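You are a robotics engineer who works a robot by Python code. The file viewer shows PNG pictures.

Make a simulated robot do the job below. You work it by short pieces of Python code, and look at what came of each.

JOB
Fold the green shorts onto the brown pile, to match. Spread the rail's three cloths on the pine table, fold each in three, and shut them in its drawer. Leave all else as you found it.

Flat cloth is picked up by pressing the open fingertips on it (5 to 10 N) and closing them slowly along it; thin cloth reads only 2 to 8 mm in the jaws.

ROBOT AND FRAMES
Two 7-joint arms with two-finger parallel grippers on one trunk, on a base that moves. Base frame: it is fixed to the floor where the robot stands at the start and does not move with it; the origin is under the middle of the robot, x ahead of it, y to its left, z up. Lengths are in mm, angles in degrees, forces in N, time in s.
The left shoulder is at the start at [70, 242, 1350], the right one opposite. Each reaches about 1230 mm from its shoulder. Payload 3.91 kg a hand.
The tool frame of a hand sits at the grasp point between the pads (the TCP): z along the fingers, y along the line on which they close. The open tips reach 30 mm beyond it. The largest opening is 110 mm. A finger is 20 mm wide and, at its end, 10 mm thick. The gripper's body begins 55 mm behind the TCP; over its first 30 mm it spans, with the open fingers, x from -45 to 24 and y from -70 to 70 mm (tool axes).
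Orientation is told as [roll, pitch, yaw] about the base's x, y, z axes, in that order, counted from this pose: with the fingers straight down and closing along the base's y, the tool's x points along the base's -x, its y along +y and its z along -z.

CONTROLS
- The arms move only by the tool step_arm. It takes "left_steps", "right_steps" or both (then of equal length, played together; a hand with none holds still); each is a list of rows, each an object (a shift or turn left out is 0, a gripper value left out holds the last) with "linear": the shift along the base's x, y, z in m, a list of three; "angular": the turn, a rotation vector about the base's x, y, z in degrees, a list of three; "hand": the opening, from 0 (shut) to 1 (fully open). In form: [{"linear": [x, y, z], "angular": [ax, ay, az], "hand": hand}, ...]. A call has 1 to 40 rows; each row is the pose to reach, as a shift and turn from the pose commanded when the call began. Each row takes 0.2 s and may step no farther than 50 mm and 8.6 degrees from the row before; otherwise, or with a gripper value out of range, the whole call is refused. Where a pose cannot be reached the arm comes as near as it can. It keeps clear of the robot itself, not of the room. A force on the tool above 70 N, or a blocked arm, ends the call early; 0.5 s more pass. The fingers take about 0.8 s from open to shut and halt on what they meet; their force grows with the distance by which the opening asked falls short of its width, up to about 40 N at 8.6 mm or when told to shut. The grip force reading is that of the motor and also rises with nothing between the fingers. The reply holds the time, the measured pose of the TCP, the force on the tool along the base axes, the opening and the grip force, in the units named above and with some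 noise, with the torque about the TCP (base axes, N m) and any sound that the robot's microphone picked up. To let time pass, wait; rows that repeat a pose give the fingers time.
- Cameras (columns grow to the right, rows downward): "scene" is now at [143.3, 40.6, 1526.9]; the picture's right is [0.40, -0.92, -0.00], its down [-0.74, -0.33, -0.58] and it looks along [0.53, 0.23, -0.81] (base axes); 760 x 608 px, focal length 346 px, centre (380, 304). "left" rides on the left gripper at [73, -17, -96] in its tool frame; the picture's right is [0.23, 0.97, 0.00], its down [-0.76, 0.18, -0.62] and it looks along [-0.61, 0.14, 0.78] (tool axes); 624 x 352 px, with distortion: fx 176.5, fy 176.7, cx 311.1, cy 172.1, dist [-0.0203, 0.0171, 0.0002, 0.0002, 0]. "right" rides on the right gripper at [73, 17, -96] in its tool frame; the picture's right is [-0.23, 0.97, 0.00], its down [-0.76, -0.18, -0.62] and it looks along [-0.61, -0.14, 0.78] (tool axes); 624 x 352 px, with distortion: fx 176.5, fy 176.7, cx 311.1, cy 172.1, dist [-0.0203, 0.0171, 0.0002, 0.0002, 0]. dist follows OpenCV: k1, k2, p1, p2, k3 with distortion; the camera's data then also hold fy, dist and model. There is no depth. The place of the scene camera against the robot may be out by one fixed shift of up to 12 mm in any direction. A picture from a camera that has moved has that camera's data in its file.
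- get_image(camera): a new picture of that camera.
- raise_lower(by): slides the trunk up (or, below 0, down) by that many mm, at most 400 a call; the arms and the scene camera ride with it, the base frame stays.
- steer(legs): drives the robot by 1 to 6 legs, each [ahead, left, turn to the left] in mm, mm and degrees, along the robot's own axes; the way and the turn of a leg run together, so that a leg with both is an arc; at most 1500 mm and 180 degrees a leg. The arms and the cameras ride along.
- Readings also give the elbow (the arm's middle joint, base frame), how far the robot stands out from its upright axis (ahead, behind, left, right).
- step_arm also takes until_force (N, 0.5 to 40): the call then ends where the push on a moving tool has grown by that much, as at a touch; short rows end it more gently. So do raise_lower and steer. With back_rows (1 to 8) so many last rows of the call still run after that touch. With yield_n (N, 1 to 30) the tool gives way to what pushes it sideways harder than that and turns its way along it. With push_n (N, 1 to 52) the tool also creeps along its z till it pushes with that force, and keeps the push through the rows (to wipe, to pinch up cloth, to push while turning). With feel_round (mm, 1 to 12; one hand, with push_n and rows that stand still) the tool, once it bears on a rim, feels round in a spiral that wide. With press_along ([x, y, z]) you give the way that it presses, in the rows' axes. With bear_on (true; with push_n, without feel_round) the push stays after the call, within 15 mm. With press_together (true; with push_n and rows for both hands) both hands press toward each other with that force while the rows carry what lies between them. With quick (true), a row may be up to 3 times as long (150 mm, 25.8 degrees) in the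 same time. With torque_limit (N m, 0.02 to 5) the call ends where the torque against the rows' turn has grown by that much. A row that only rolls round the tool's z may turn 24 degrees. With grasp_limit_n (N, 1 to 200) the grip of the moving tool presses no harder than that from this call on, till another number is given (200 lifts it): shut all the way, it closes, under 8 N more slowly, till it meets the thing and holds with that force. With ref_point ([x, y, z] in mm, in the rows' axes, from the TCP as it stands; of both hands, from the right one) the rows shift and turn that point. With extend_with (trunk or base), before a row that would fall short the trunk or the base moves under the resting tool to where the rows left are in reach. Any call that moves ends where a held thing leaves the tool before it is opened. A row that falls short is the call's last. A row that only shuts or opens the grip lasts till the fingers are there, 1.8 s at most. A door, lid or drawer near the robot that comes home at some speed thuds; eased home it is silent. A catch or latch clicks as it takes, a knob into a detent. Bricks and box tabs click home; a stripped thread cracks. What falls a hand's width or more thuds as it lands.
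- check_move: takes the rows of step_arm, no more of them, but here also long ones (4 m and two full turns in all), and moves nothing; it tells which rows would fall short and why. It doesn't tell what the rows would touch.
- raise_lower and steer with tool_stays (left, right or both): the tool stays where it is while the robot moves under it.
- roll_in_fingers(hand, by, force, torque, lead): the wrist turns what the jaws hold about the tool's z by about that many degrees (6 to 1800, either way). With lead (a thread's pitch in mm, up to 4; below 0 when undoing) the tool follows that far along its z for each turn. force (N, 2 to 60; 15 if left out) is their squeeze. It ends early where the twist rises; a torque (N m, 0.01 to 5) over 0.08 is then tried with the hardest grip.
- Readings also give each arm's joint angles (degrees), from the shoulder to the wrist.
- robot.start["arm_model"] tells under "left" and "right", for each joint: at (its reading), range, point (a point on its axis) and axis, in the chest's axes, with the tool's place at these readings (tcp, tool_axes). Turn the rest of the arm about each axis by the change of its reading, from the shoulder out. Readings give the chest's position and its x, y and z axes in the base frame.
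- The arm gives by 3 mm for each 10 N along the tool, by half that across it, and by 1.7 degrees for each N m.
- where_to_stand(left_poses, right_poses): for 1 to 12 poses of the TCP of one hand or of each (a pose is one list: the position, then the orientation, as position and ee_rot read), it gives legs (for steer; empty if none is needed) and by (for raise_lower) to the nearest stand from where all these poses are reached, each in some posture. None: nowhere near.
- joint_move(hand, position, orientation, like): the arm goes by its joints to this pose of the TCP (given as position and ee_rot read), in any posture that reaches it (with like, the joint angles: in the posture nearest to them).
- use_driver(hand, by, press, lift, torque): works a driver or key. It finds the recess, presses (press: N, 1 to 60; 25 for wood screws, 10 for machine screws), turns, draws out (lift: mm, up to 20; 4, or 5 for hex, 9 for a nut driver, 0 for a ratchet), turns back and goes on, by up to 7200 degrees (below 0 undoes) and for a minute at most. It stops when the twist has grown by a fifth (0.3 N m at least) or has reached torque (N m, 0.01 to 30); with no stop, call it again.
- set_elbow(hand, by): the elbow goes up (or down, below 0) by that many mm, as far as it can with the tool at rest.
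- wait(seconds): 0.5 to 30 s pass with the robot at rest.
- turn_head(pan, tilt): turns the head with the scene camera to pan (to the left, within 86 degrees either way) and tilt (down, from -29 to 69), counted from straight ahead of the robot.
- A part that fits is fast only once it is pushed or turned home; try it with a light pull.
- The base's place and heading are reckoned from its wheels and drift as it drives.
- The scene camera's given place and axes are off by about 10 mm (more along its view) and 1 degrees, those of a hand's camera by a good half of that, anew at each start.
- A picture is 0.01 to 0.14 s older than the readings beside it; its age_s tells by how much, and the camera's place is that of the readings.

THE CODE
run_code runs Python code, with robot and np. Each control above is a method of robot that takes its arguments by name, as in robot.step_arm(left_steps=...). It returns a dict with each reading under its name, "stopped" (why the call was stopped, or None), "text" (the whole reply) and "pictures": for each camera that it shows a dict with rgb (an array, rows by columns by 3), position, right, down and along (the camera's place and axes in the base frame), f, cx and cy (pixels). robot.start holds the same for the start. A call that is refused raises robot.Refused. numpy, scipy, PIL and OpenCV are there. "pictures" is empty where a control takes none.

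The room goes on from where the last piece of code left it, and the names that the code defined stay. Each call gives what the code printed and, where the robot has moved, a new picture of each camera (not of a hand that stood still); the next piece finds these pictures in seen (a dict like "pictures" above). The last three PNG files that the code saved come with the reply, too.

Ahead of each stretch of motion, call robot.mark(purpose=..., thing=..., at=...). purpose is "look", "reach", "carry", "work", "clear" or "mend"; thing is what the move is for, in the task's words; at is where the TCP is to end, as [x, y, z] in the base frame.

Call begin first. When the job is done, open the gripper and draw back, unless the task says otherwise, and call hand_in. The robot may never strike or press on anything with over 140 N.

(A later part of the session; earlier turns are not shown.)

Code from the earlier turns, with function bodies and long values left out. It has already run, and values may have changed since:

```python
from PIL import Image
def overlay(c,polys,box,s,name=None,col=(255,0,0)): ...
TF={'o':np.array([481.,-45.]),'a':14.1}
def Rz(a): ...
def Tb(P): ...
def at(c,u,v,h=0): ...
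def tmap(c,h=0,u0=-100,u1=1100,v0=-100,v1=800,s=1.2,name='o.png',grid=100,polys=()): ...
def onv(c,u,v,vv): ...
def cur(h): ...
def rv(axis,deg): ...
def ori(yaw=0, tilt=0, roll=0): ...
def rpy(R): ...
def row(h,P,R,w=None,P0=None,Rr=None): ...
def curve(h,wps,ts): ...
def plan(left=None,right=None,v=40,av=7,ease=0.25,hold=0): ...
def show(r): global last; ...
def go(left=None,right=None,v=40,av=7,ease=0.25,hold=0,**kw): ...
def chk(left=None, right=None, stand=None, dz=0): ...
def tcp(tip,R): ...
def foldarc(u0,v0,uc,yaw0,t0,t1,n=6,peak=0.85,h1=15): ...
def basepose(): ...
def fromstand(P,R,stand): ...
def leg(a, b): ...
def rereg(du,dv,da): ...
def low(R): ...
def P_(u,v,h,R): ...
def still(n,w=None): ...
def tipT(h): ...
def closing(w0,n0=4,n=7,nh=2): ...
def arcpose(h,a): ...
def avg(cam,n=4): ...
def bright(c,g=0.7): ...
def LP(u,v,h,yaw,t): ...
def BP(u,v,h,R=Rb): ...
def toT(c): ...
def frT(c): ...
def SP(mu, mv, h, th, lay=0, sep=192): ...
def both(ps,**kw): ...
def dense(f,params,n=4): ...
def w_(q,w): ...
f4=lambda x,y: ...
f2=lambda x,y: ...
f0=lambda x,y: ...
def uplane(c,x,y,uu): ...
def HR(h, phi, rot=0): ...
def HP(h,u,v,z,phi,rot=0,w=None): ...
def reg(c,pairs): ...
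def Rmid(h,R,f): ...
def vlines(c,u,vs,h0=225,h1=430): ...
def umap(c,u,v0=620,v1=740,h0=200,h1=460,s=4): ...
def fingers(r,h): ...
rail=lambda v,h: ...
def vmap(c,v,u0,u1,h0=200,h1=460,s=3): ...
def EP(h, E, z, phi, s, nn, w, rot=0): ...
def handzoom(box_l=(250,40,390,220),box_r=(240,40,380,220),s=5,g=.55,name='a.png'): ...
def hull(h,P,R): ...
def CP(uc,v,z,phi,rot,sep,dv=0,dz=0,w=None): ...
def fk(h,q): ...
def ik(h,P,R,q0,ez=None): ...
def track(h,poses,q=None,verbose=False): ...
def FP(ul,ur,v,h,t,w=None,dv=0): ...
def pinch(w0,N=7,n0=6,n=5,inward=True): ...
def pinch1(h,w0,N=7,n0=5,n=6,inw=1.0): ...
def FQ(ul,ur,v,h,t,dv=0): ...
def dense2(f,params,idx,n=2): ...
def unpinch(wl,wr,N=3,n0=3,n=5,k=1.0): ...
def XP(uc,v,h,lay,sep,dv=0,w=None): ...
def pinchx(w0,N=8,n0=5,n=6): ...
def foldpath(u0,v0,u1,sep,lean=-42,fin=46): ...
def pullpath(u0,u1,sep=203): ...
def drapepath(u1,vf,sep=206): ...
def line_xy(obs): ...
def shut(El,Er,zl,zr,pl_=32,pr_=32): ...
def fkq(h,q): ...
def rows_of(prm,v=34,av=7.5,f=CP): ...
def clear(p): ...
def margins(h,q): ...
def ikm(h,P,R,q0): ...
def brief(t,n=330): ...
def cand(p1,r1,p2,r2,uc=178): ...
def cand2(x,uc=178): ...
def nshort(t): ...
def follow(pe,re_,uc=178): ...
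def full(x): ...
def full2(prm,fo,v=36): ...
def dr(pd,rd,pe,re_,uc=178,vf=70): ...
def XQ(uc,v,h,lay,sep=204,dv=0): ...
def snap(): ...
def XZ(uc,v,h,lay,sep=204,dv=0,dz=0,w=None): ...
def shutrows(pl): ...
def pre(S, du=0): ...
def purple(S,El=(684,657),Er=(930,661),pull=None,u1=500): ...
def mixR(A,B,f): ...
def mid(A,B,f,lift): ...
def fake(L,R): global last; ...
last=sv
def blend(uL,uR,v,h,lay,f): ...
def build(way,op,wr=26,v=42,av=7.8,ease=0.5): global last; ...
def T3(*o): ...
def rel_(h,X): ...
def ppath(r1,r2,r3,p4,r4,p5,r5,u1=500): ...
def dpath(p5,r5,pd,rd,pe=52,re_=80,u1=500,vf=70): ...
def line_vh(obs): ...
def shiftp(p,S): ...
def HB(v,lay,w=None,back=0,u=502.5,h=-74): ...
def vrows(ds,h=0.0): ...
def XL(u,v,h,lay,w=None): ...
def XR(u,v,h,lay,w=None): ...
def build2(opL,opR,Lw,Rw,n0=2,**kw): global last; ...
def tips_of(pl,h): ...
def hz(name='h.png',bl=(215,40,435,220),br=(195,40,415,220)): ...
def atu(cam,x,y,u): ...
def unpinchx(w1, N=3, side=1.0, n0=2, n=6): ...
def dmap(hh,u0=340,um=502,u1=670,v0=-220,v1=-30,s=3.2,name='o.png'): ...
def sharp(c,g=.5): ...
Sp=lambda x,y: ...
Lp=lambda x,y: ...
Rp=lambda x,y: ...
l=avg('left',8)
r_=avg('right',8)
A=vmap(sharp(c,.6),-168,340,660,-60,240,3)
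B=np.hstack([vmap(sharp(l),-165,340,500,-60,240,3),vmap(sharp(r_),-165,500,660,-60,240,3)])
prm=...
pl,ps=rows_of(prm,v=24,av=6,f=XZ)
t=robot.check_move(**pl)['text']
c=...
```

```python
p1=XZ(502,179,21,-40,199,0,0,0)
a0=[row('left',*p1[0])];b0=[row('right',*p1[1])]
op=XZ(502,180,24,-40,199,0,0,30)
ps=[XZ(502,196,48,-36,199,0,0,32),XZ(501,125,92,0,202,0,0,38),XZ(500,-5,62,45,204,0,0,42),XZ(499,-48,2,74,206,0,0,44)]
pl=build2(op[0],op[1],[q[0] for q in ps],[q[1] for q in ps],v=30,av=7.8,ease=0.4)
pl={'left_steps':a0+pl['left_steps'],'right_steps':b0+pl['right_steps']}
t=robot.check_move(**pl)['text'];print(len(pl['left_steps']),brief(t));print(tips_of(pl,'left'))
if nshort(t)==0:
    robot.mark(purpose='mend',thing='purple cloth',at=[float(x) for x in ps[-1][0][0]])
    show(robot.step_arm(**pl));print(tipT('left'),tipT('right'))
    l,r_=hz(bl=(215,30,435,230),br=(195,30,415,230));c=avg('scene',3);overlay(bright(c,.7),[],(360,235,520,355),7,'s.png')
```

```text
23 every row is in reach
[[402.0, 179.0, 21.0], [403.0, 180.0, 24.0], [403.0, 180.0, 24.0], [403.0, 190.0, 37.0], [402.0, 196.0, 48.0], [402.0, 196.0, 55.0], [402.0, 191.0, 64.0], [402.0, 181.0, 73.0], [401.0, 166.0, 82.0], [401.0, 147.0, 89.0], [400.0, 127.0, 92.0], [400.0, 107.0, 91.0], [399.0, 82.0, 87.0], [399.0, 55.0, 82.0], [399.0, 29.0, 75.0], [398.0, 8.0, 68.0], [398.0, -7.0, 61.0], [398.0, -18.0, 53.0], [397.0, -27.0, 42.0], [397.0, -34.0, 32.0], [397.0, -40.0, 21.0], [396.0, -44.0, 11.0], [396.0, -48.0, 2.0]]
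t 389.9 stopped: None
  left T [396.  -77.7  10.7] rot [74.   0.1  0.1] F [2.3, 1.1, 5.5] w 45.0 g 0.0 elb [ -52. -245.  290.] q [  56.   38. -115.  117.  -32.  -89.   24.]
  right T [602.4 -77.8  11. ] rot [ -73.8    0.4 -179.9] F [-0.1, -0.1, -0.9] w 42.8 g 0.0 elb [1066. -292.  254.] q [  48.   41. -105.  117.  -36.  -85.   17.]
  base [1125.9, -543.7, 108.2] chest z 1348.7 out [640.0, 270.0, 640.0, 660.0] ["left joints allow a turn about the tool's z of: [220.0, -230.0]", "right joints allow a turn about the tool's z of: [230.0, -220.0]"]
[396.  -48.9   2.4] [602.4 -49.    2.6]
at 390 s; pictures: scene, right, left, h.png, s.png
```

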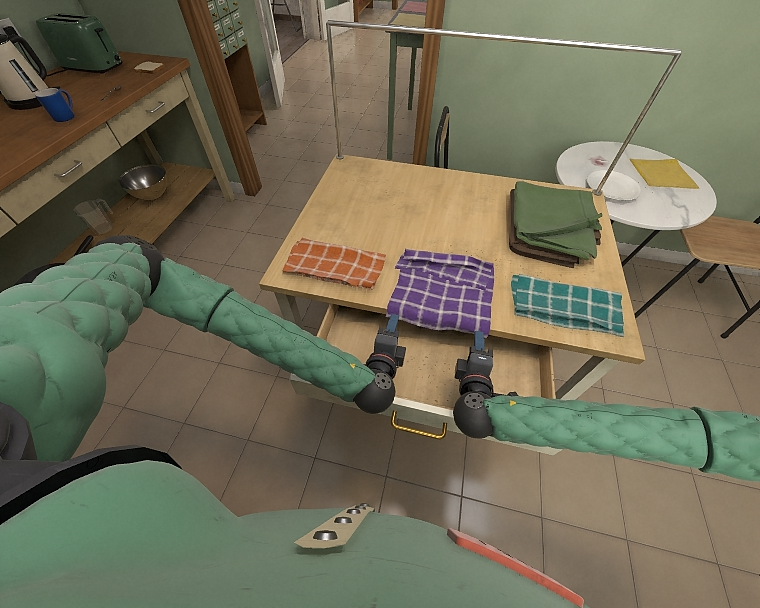

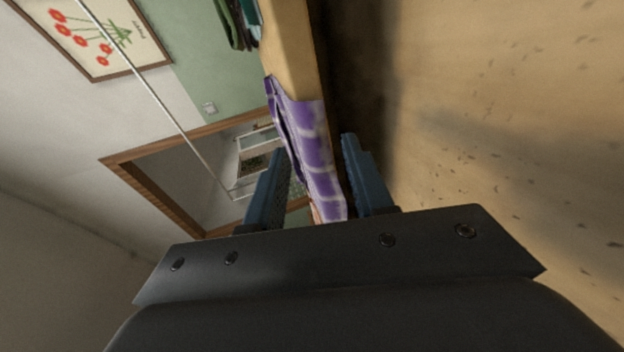

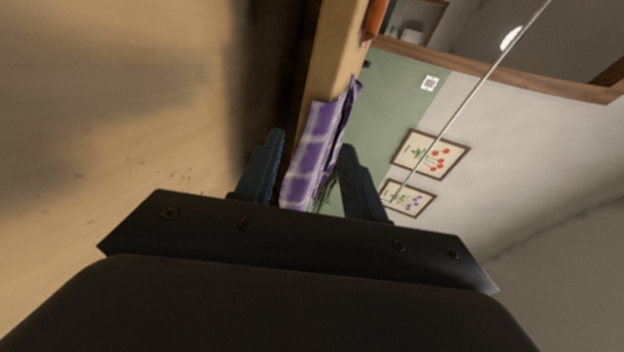

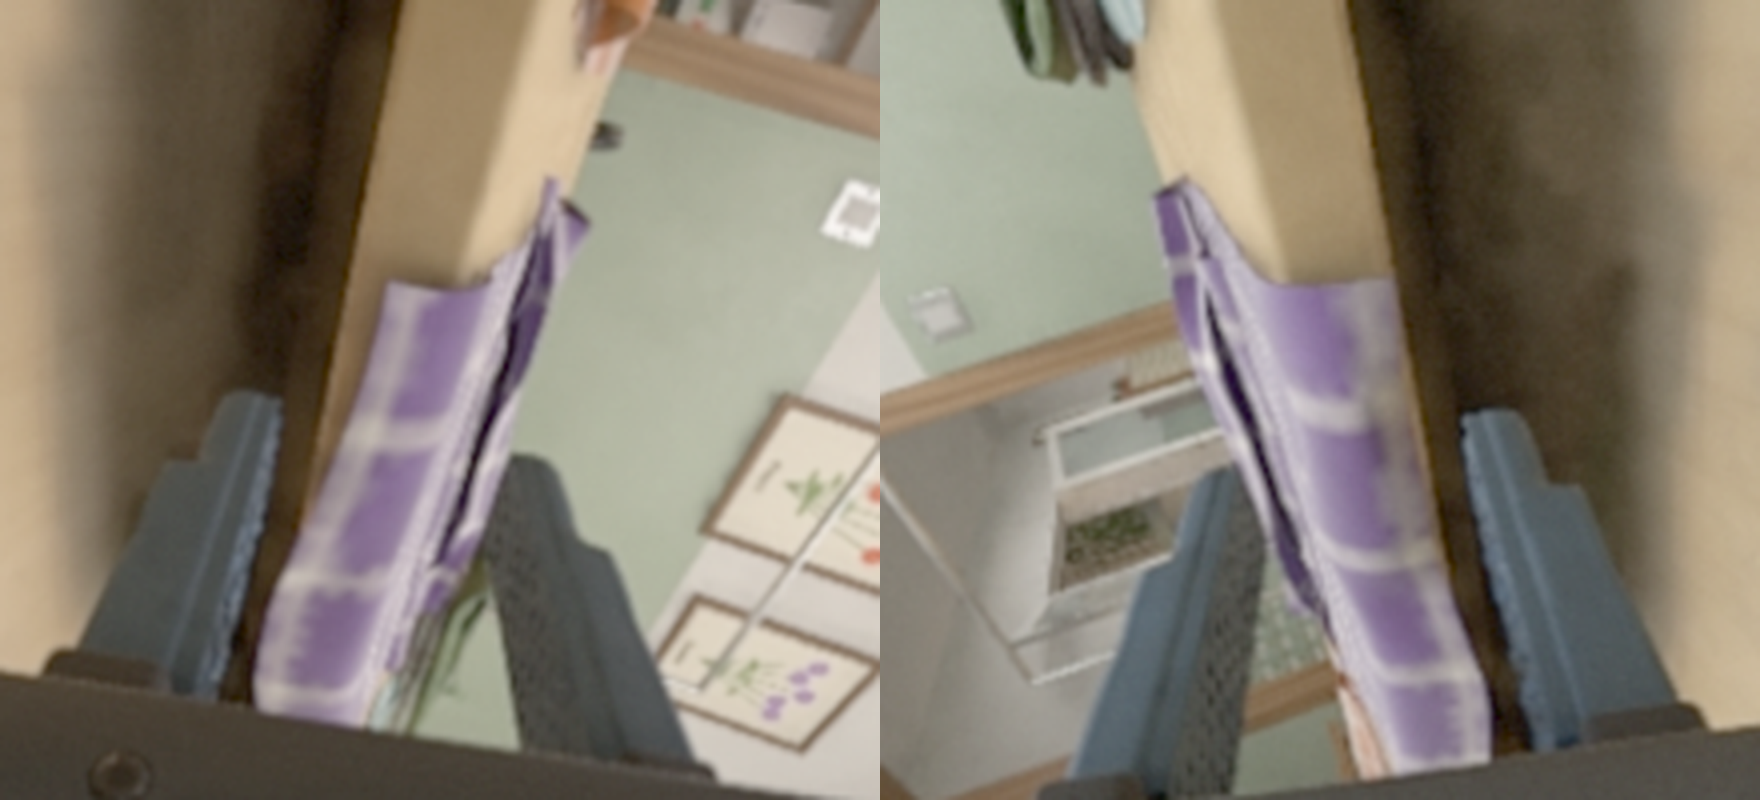

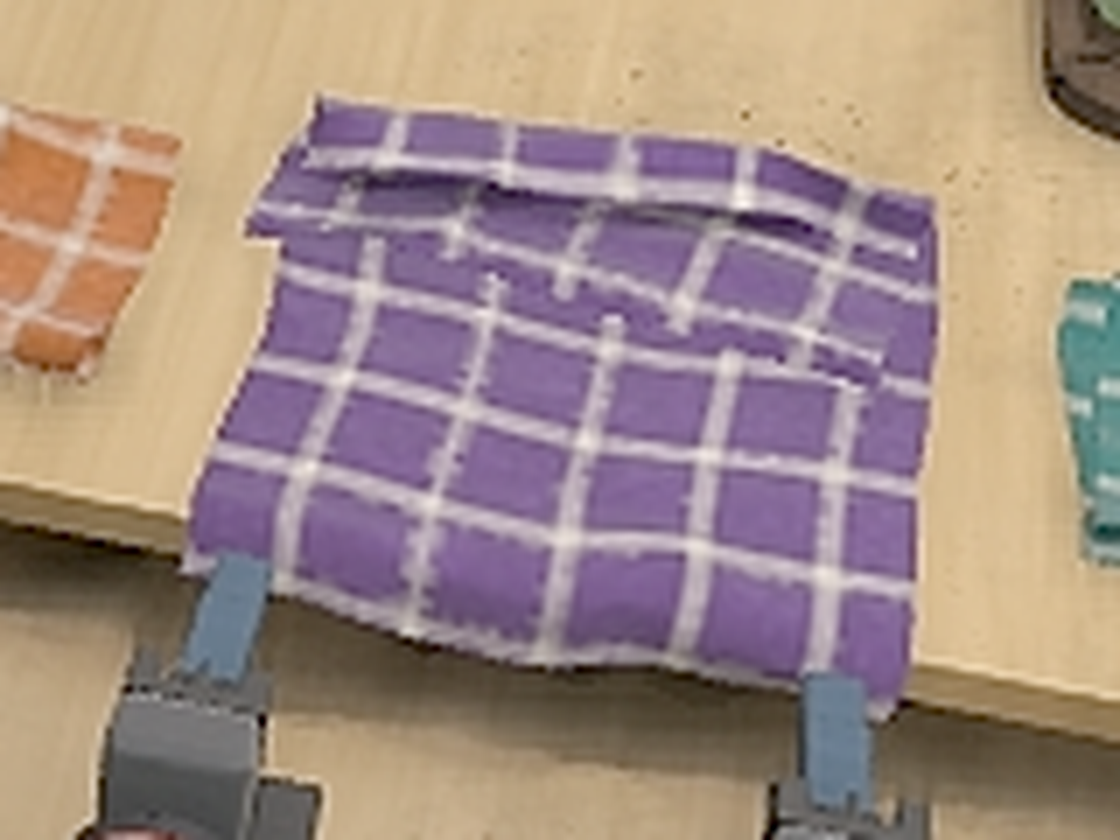

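```python
Lp=lambda x,y:(l,215+x/4-.5,30+y/4-.5);Rp=lambda x,y:(r_,195+(x-880)/4-.5,30+y/4-.5);Sp=lambda x,y:(c,360+x/7-.5,235+y/7-.5)
print('L corner',T3(Lp(387,280),Sp(182,570)),'L stripe',T3(Lp(348,430),Sp(280,592)))
print('R corner',T3(Rp(1393,278),Sp(893,718)),'R stripe2',T3(Rp(1440,565),Sp(678,670)))
print([at(c,*Sp(*p)[1:],2).round() for p in [(305,468),(828,580),(215,453),(915,588)]])
```

```text
L corner (array([368.4, -16.1, -13.2]), [1.0, 1.0]) L stripe (array([406. , -16.5, -14.3]), [0.9, 0.9])
R corner (array([630.9, -15.7, -19.3]), [2.7, 2.7]) R stripe2 (array([552.6, -16.6, -16.6]), [3.0, 3.0])
[array([405.,  31.,   2.]), array([602.,  26.,   2.]), array([370.,  30.,   2.]), array([634.,  30.,   2.])]
at 390 s; pictures: none, as the robot has not moved
```

```python
def scoop(ul,ur,lows,lay=75,n0=None):
    n=np.array([np.cos(np.radians(lay)),np.sin(np.radians(lay))]);L=[];R=[]
    for v,h,w in lows:
        T=np.array([v,h])+n*max(w,2)/2;L.append(XL(ul,T[0],T[1],lay,w));R.append(XR(ur,T[0],T[1],lay,w))
    return L,R
L,R=scoop(397,602,[(-38,-25,44),(-20,-29,44),(-9,-30,44),(-5,-28,44),(-5.5,-20,40),(-9,-12,33),(-10,-4,24),(-6.5,0,16),(-6.5,1.5,6),(-6.5,1.5,0),(-6.5,1.5,0)])
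a=[row('left',*q) for q in L];b=[row('right',*q) for q in R]
t=robot.check_move(left_steps=a,right_steps=b)['text'];print(brief(t))
robot.mark(purpose='mend',thing='purple cloth',at=[float(x) for x in L[-1][0]])
show(robot.step_arm(left_steps=a,right_steps=b));print(tipT('left'),tipT('right'))
l,r_=hz(bl=(215,30,435,230),br=(195,30,415,230));c=avg('scene',3);overlay(bright(c,.7),[],(360,235,520,355),7,'s.png');
```

```text
every row is in reach
t 392.5 stopped: None
  left T [396.6 -29.2  -1.8] rot [73.2 -0.1 -0.3] F [2.9, 17.7, -39.9] w 30.6 g 40.2 elb [ -47. -237.  296.] q [  57.   37. -114.  113.  -30.  -85.   24.]
  right T [602.  -29.1  -1.9] rot [ -73.7   -0.1 -179.8] F [-9.7, 14.2, -45.1] w 30.6 g 40.1 elb [1059. -281.  259.] q [  49.   40. -104.  113.  -35.  -81.   19.]
  base [1125.9, -543.7, 108.2] chest z 1349.1 out [680.0, 270.0, 630.0, 650.0] ["left joints allow a turn about the tool's z of: [220.0, -230.0]", "right joints allow a turn about the tool's z of: [230.0, -220.0]"]
[396.7  -0.5 -10.5] [601.9  -0.3 -10.3]
at 398 s; pictures: scene, right, left, h.png, s.png
```

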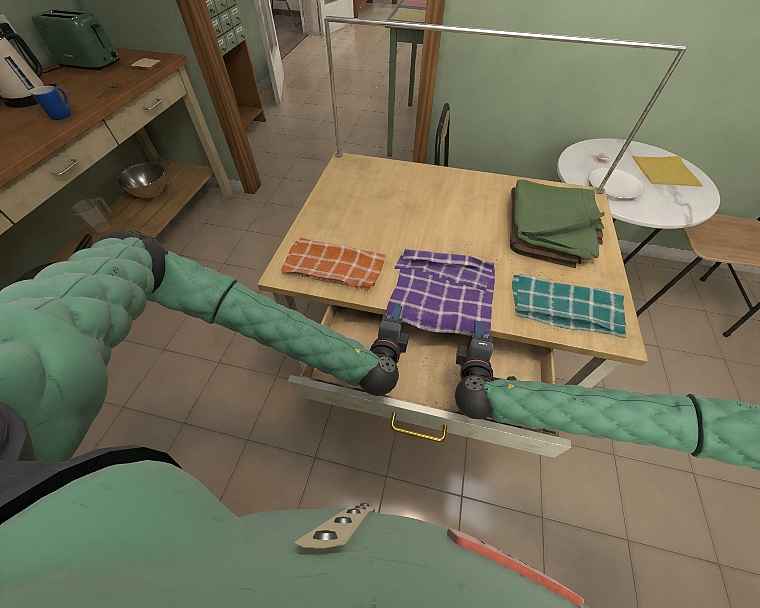

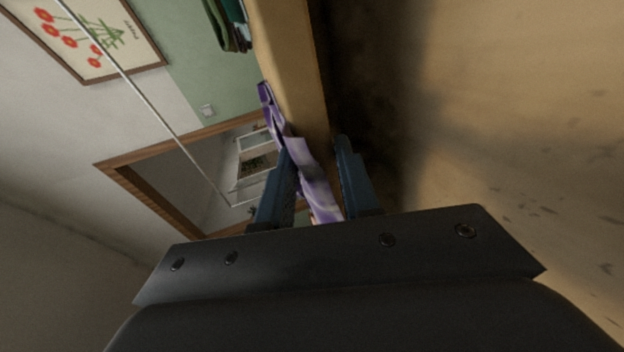

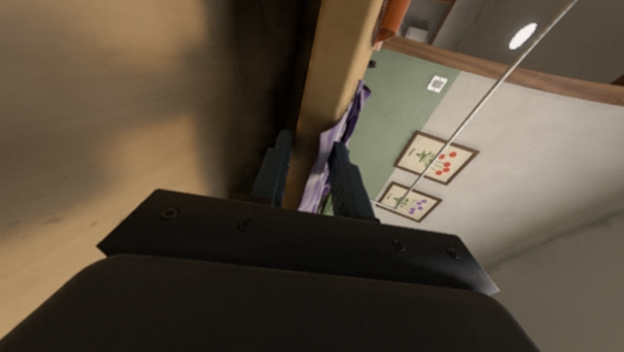

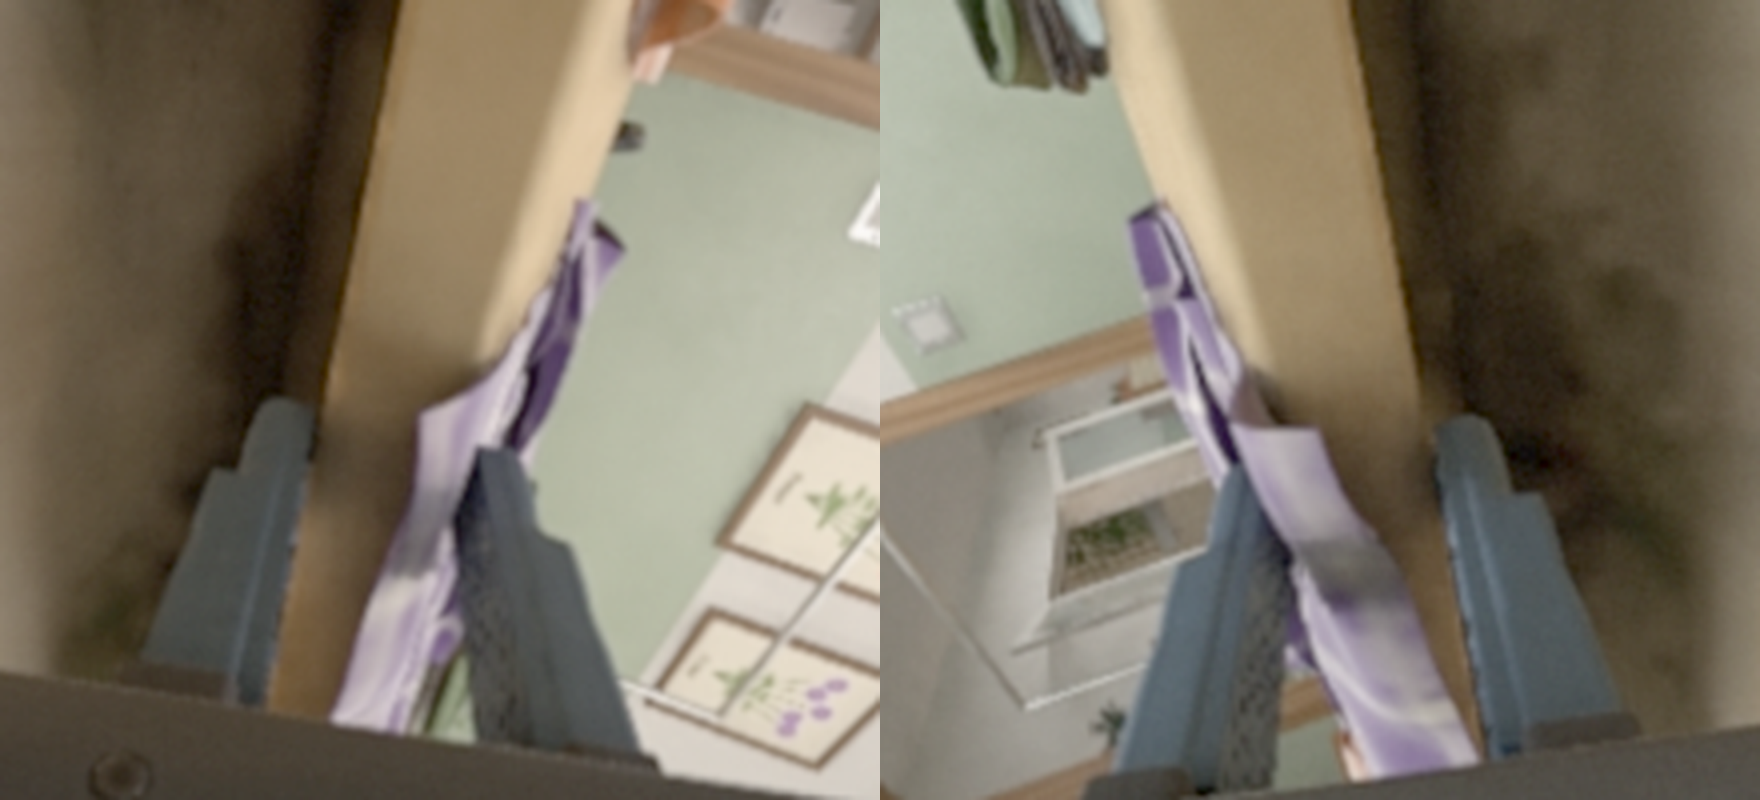

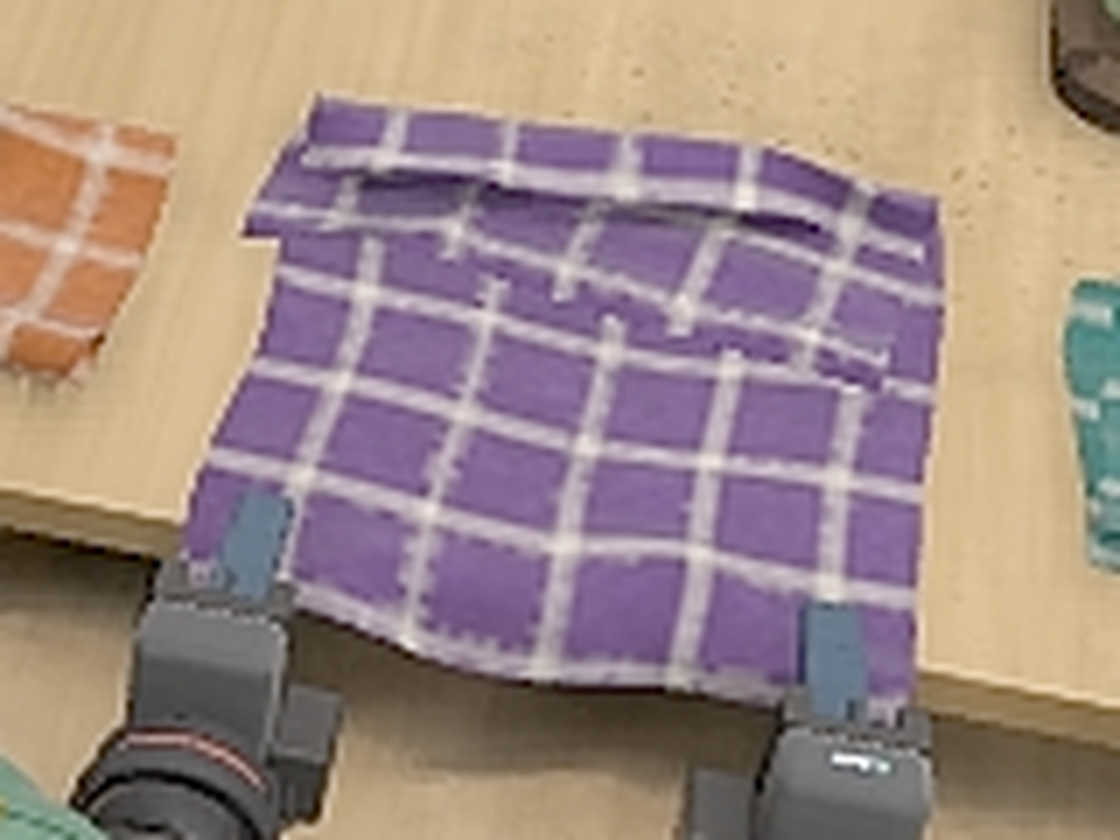

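```python
def vh(dv,dh,w): return {'linear':[float(x) for x in Rz(TF['a'])@np.array([0,dv,dh])/1000],'hand':w/110}
rows=[vh(2,-10,46),vh(-1,-10,48),vh(-8,-9,48),vh(-14,-8,48)]
robot.mark(purpose='mend',thing='purple cloth (free the fingers from the table edge)',at=[float(x) for x in XL(397,-20,-5,75)[0]])
show(robot.step_arm(left_steps=rows,right_steps=rows));print(tipT('left'),tipT('right'))
l,r_=hz(bl=(215,30,435,230),br=(195,30,415,230));c=avg('scene',4);tmap(c,0,-50,1050,-260,760,1.3)
```

```text
t 400.8 stopped: None
  left T [397.  -49.1   2.4] rot [74.8  0.2  0.1] F [2.3, 0.9, 5.4] w 47.5 g 0.0 elb [ -45. -240.  291.] q [  56.   37. -114.  113.  -32.  -87.   25.]
  right T [601.8 -48.6   2.4] rot [ -75.1   -0.3 -180.2] F [-0.2, 0.1, -1.0] w 47.5 g 0.1 elb [1059. -288.  252.] q [  48.   40. -104.  113.  -36.  -82.   19.]
  base [1125.9, -543.7, 108.2] chest z 1349.5 out [670.0, 270.0, 630.0, 650.0] ["left joints allow a turn about the tool's z of: [220.0, -230.0]", "right joints allow a turn about the tool's z of: [230.0, -220.0]"]
[396.9 -20.2  -5.5] [601.8 -19.6  -5.4]
at 401 s; pictures: scene, right, left, h.png, o.png
```

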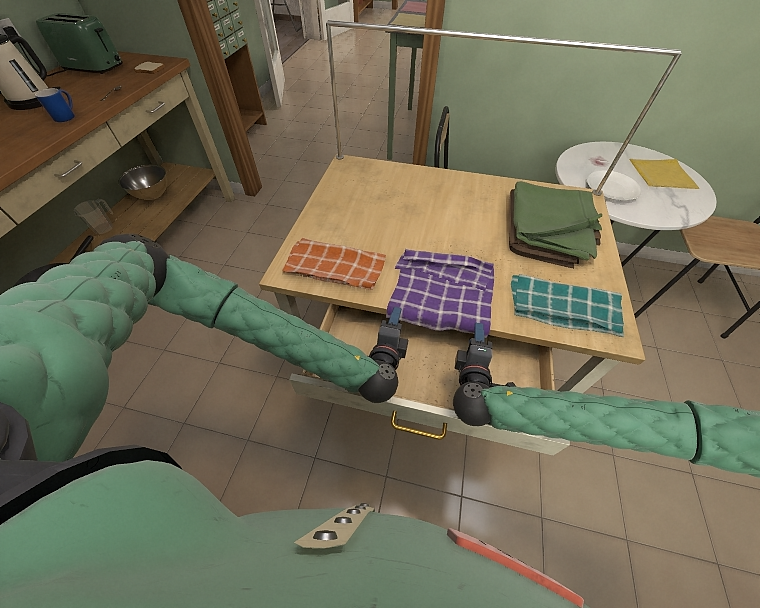

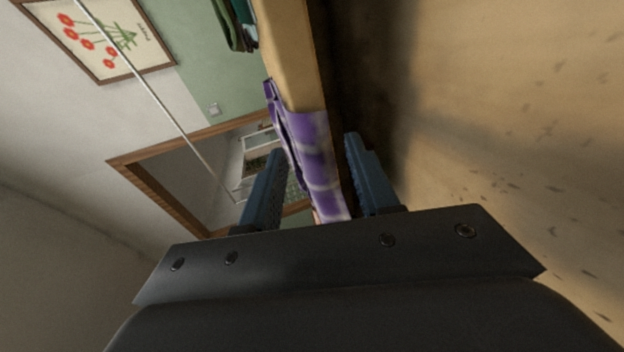

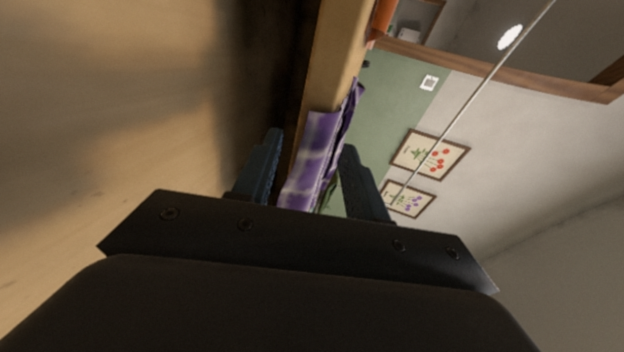

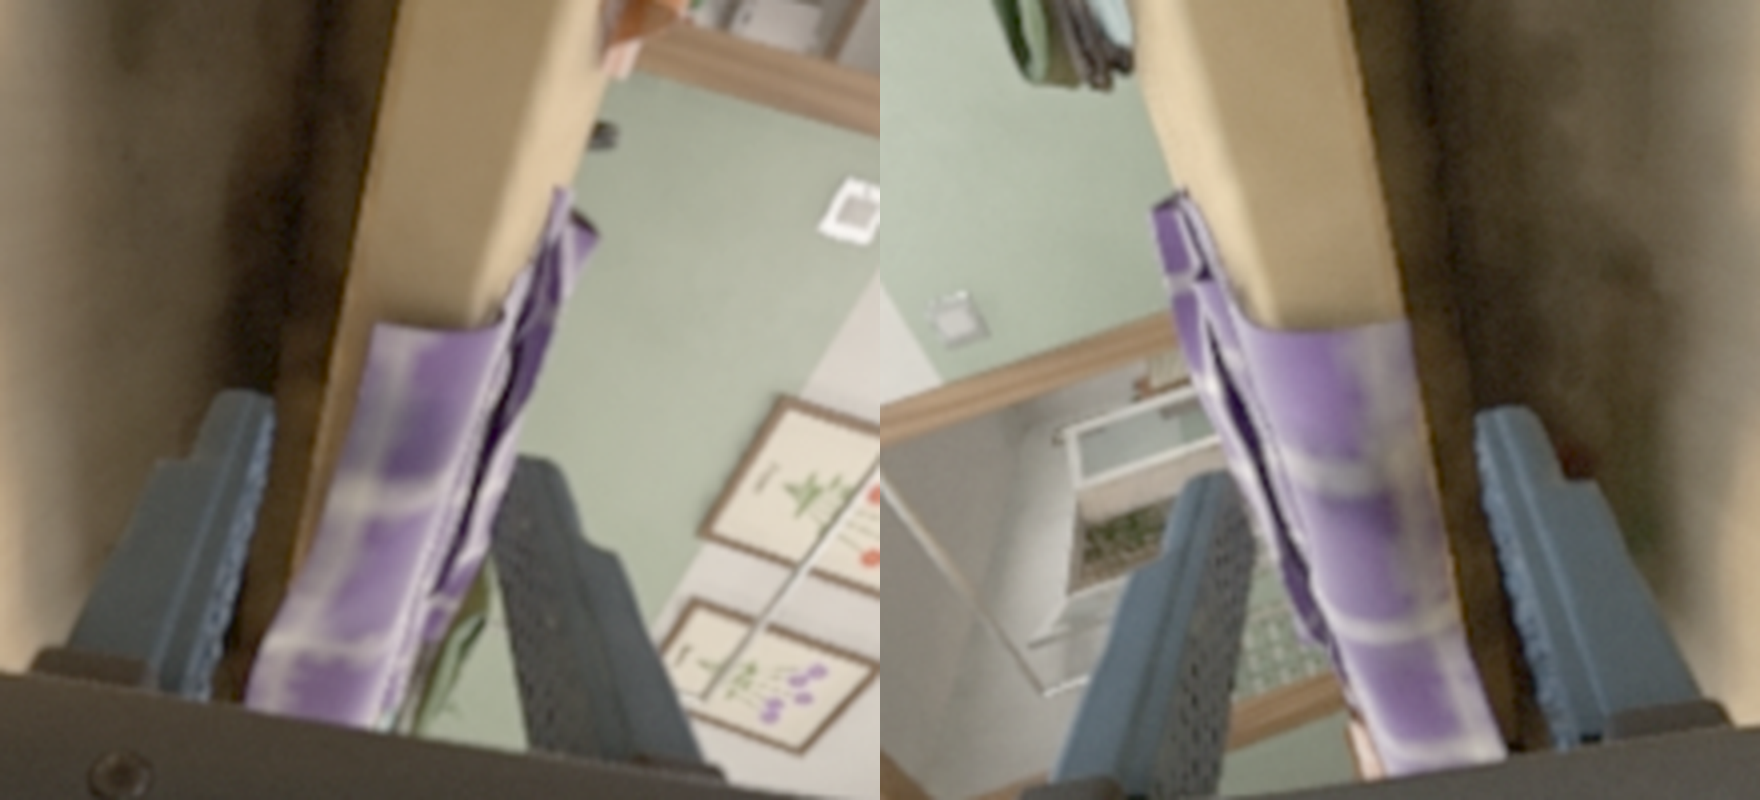

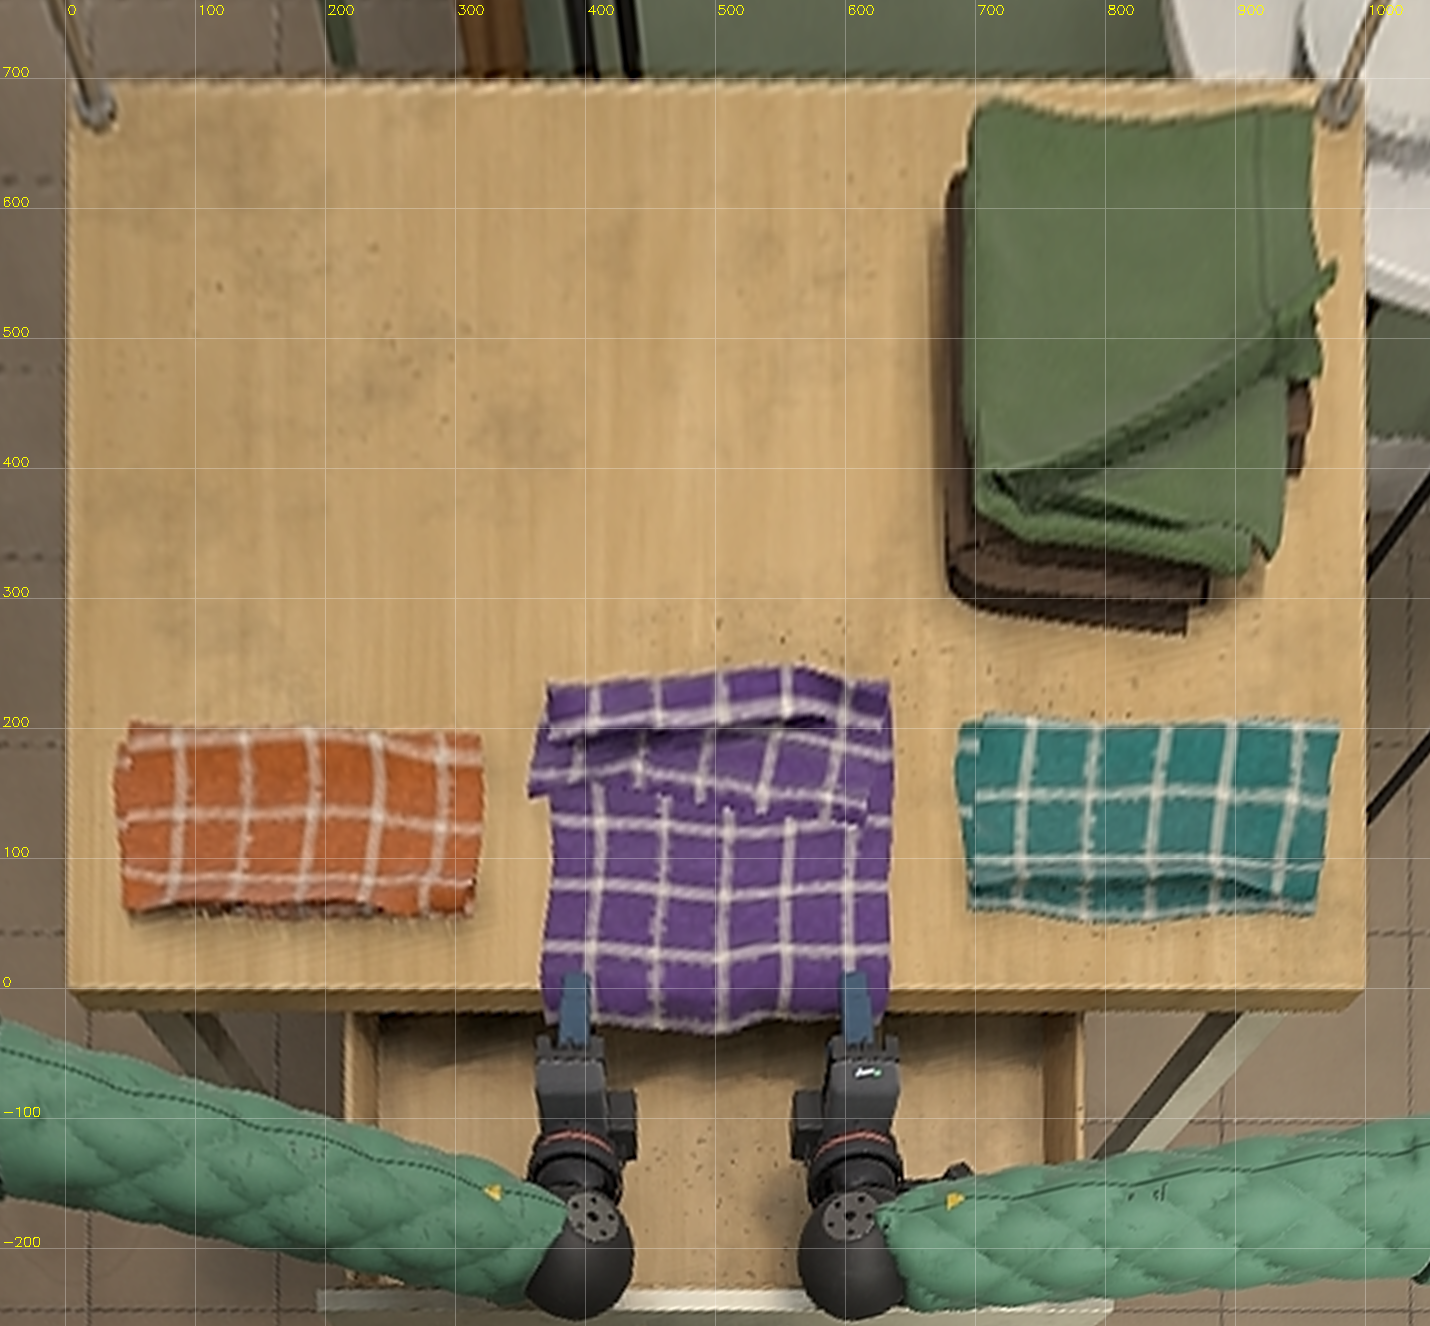

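```python
LOWS=[(-16,-28,46),(-10,-26,43),(-10,-18,37),(-13,-9,28),(-13,-2,20),(-9.5,1,12),(-9.5,1.5,0),(-9.5,1.5,0)]
L,R=scoop(397,602,LOWS)
a=[row('left',*q) for q in L];b=[row('right',*q) for q in R]
robot.mark(purpose='mend',thing='purple cloth',at=[float(x) for x in L[-1][0]])
show(robot.step_arm(left_steps=a,right_steps=b));print(tipT('left'),tipT('right'))
l,r_=hz(bl=(215,30,435,230),br=(195,30,415,230));c=avg('scene',3);overlay(bright(c,.7),[],(360,235,520,355),7,'s.png');
```

```text
t 402.8 stopped: None
  left T [397.3 -37.6  12.7] rot [75.7  0.  -0.3] F [2.2, 2.3, 11.6] w 2.2 g 39.5 elb [ -47. -236.  298.] q [  58.   37. -114.  113.  -32.  -86.   25.]
  right T [601.8 -38.6  11.3] rot [ -75.     0.  -179.9] F [-0.3, -0.1, 1.3] w 2.9 g 4.6 elb [1060. -282.  259.] q [  49.   40. -103.  114.  -35.  -82.   18.]
  base [1125.9, -543.7, 108.2] chest z 1349.4 out [670.0, 270.0, 630.0, 650.0] ["left joints allow a turn about the tool's z of: [220.0, -230.0]", "right joints allow a turn about the tool's z of: [230.0, -220.0]"]
[397.5  -8.5   5.3] [601.8  -9.6   3.5]
at 403 s; pictures: scene, right, left, h.png, s.png
```

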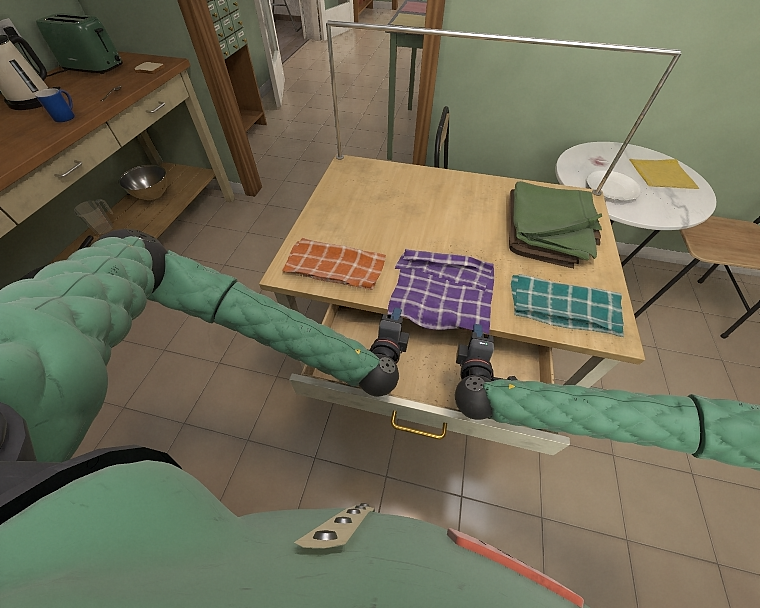

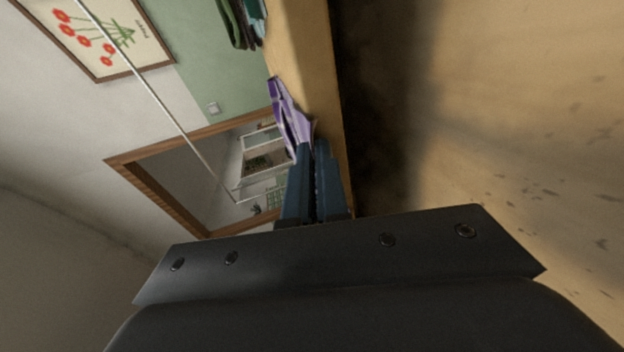

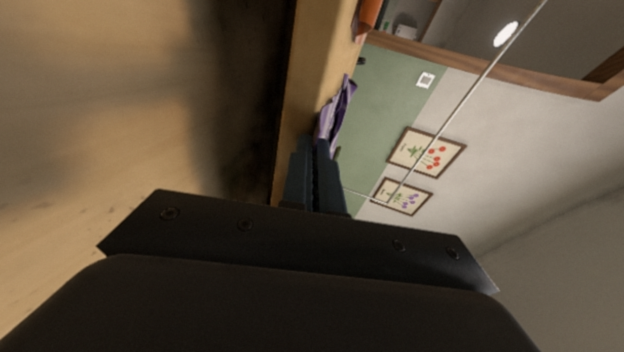

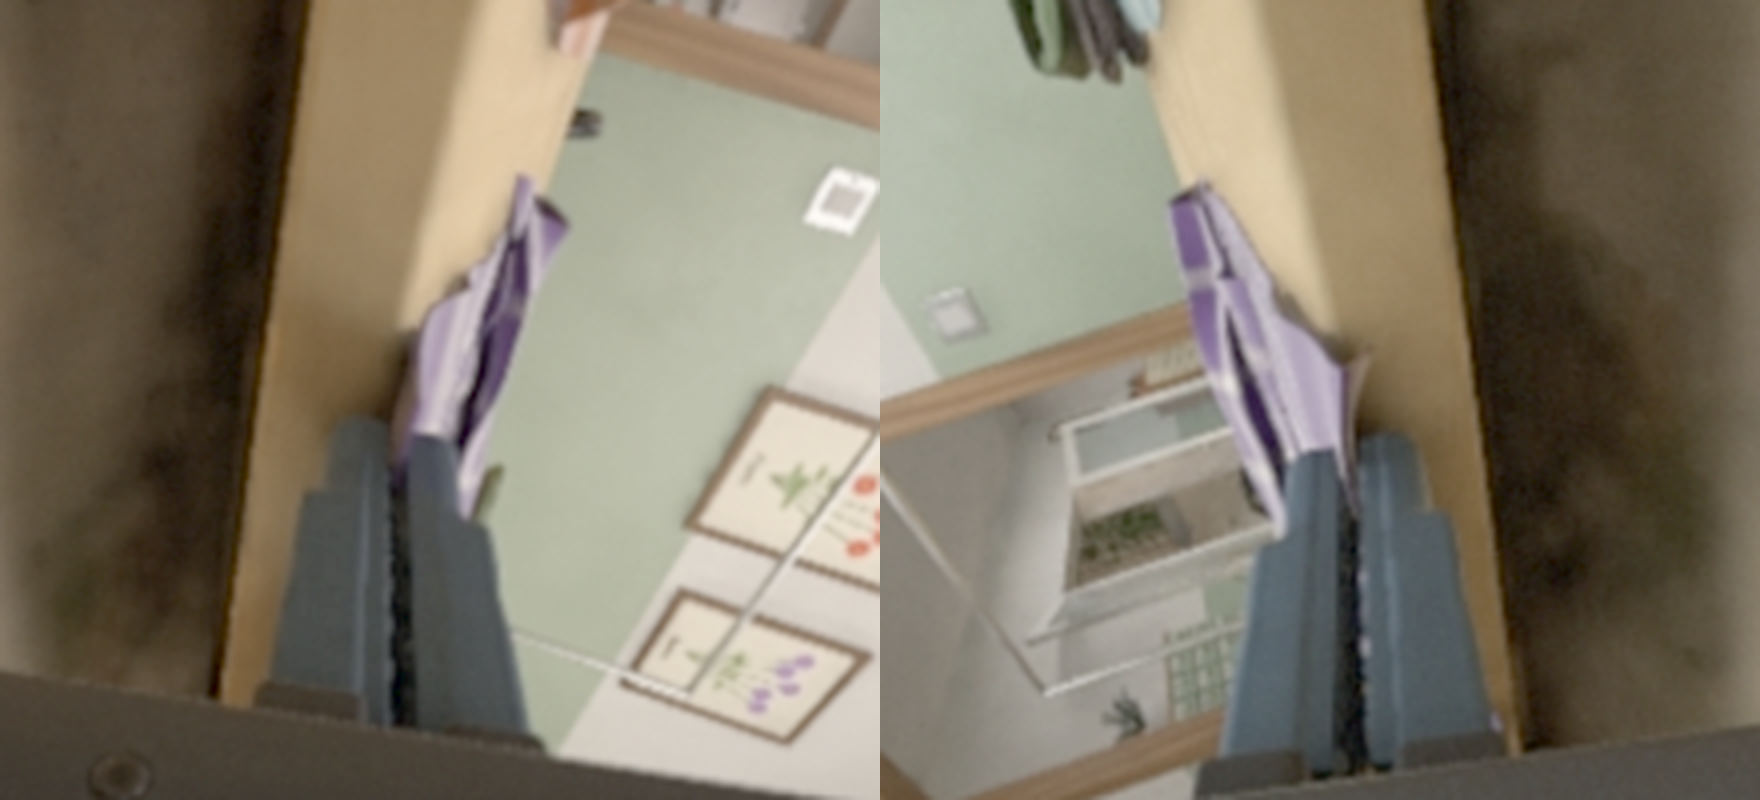

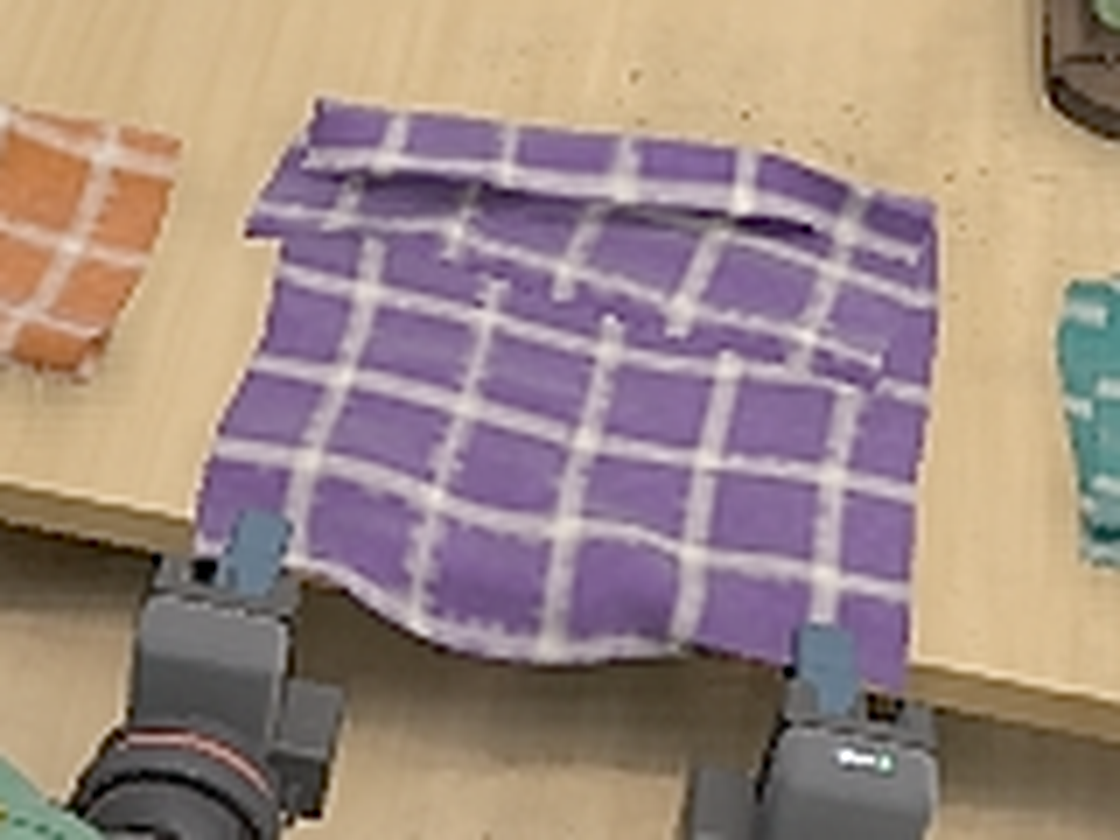

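```python
l,r_=hz('h.png',(160,20,470,260),(150,20,460,260))
c=avg('scene',3);Image.fromarray(c['rgb']).resize((1520,1216),Image.LANCZOS).save('s.png')
tmap(c,0,200,800,-150,450,2,'o.png',50)
print(tipT('left'),tipT('right'),last['left_grip_width'],last['right_grip_width'])
```

```text
[397.5  -8.5   5.3] [601.8  -9.6   3.5] 2.2 2.9
at 403 s; pictures: s.png, o.png
```

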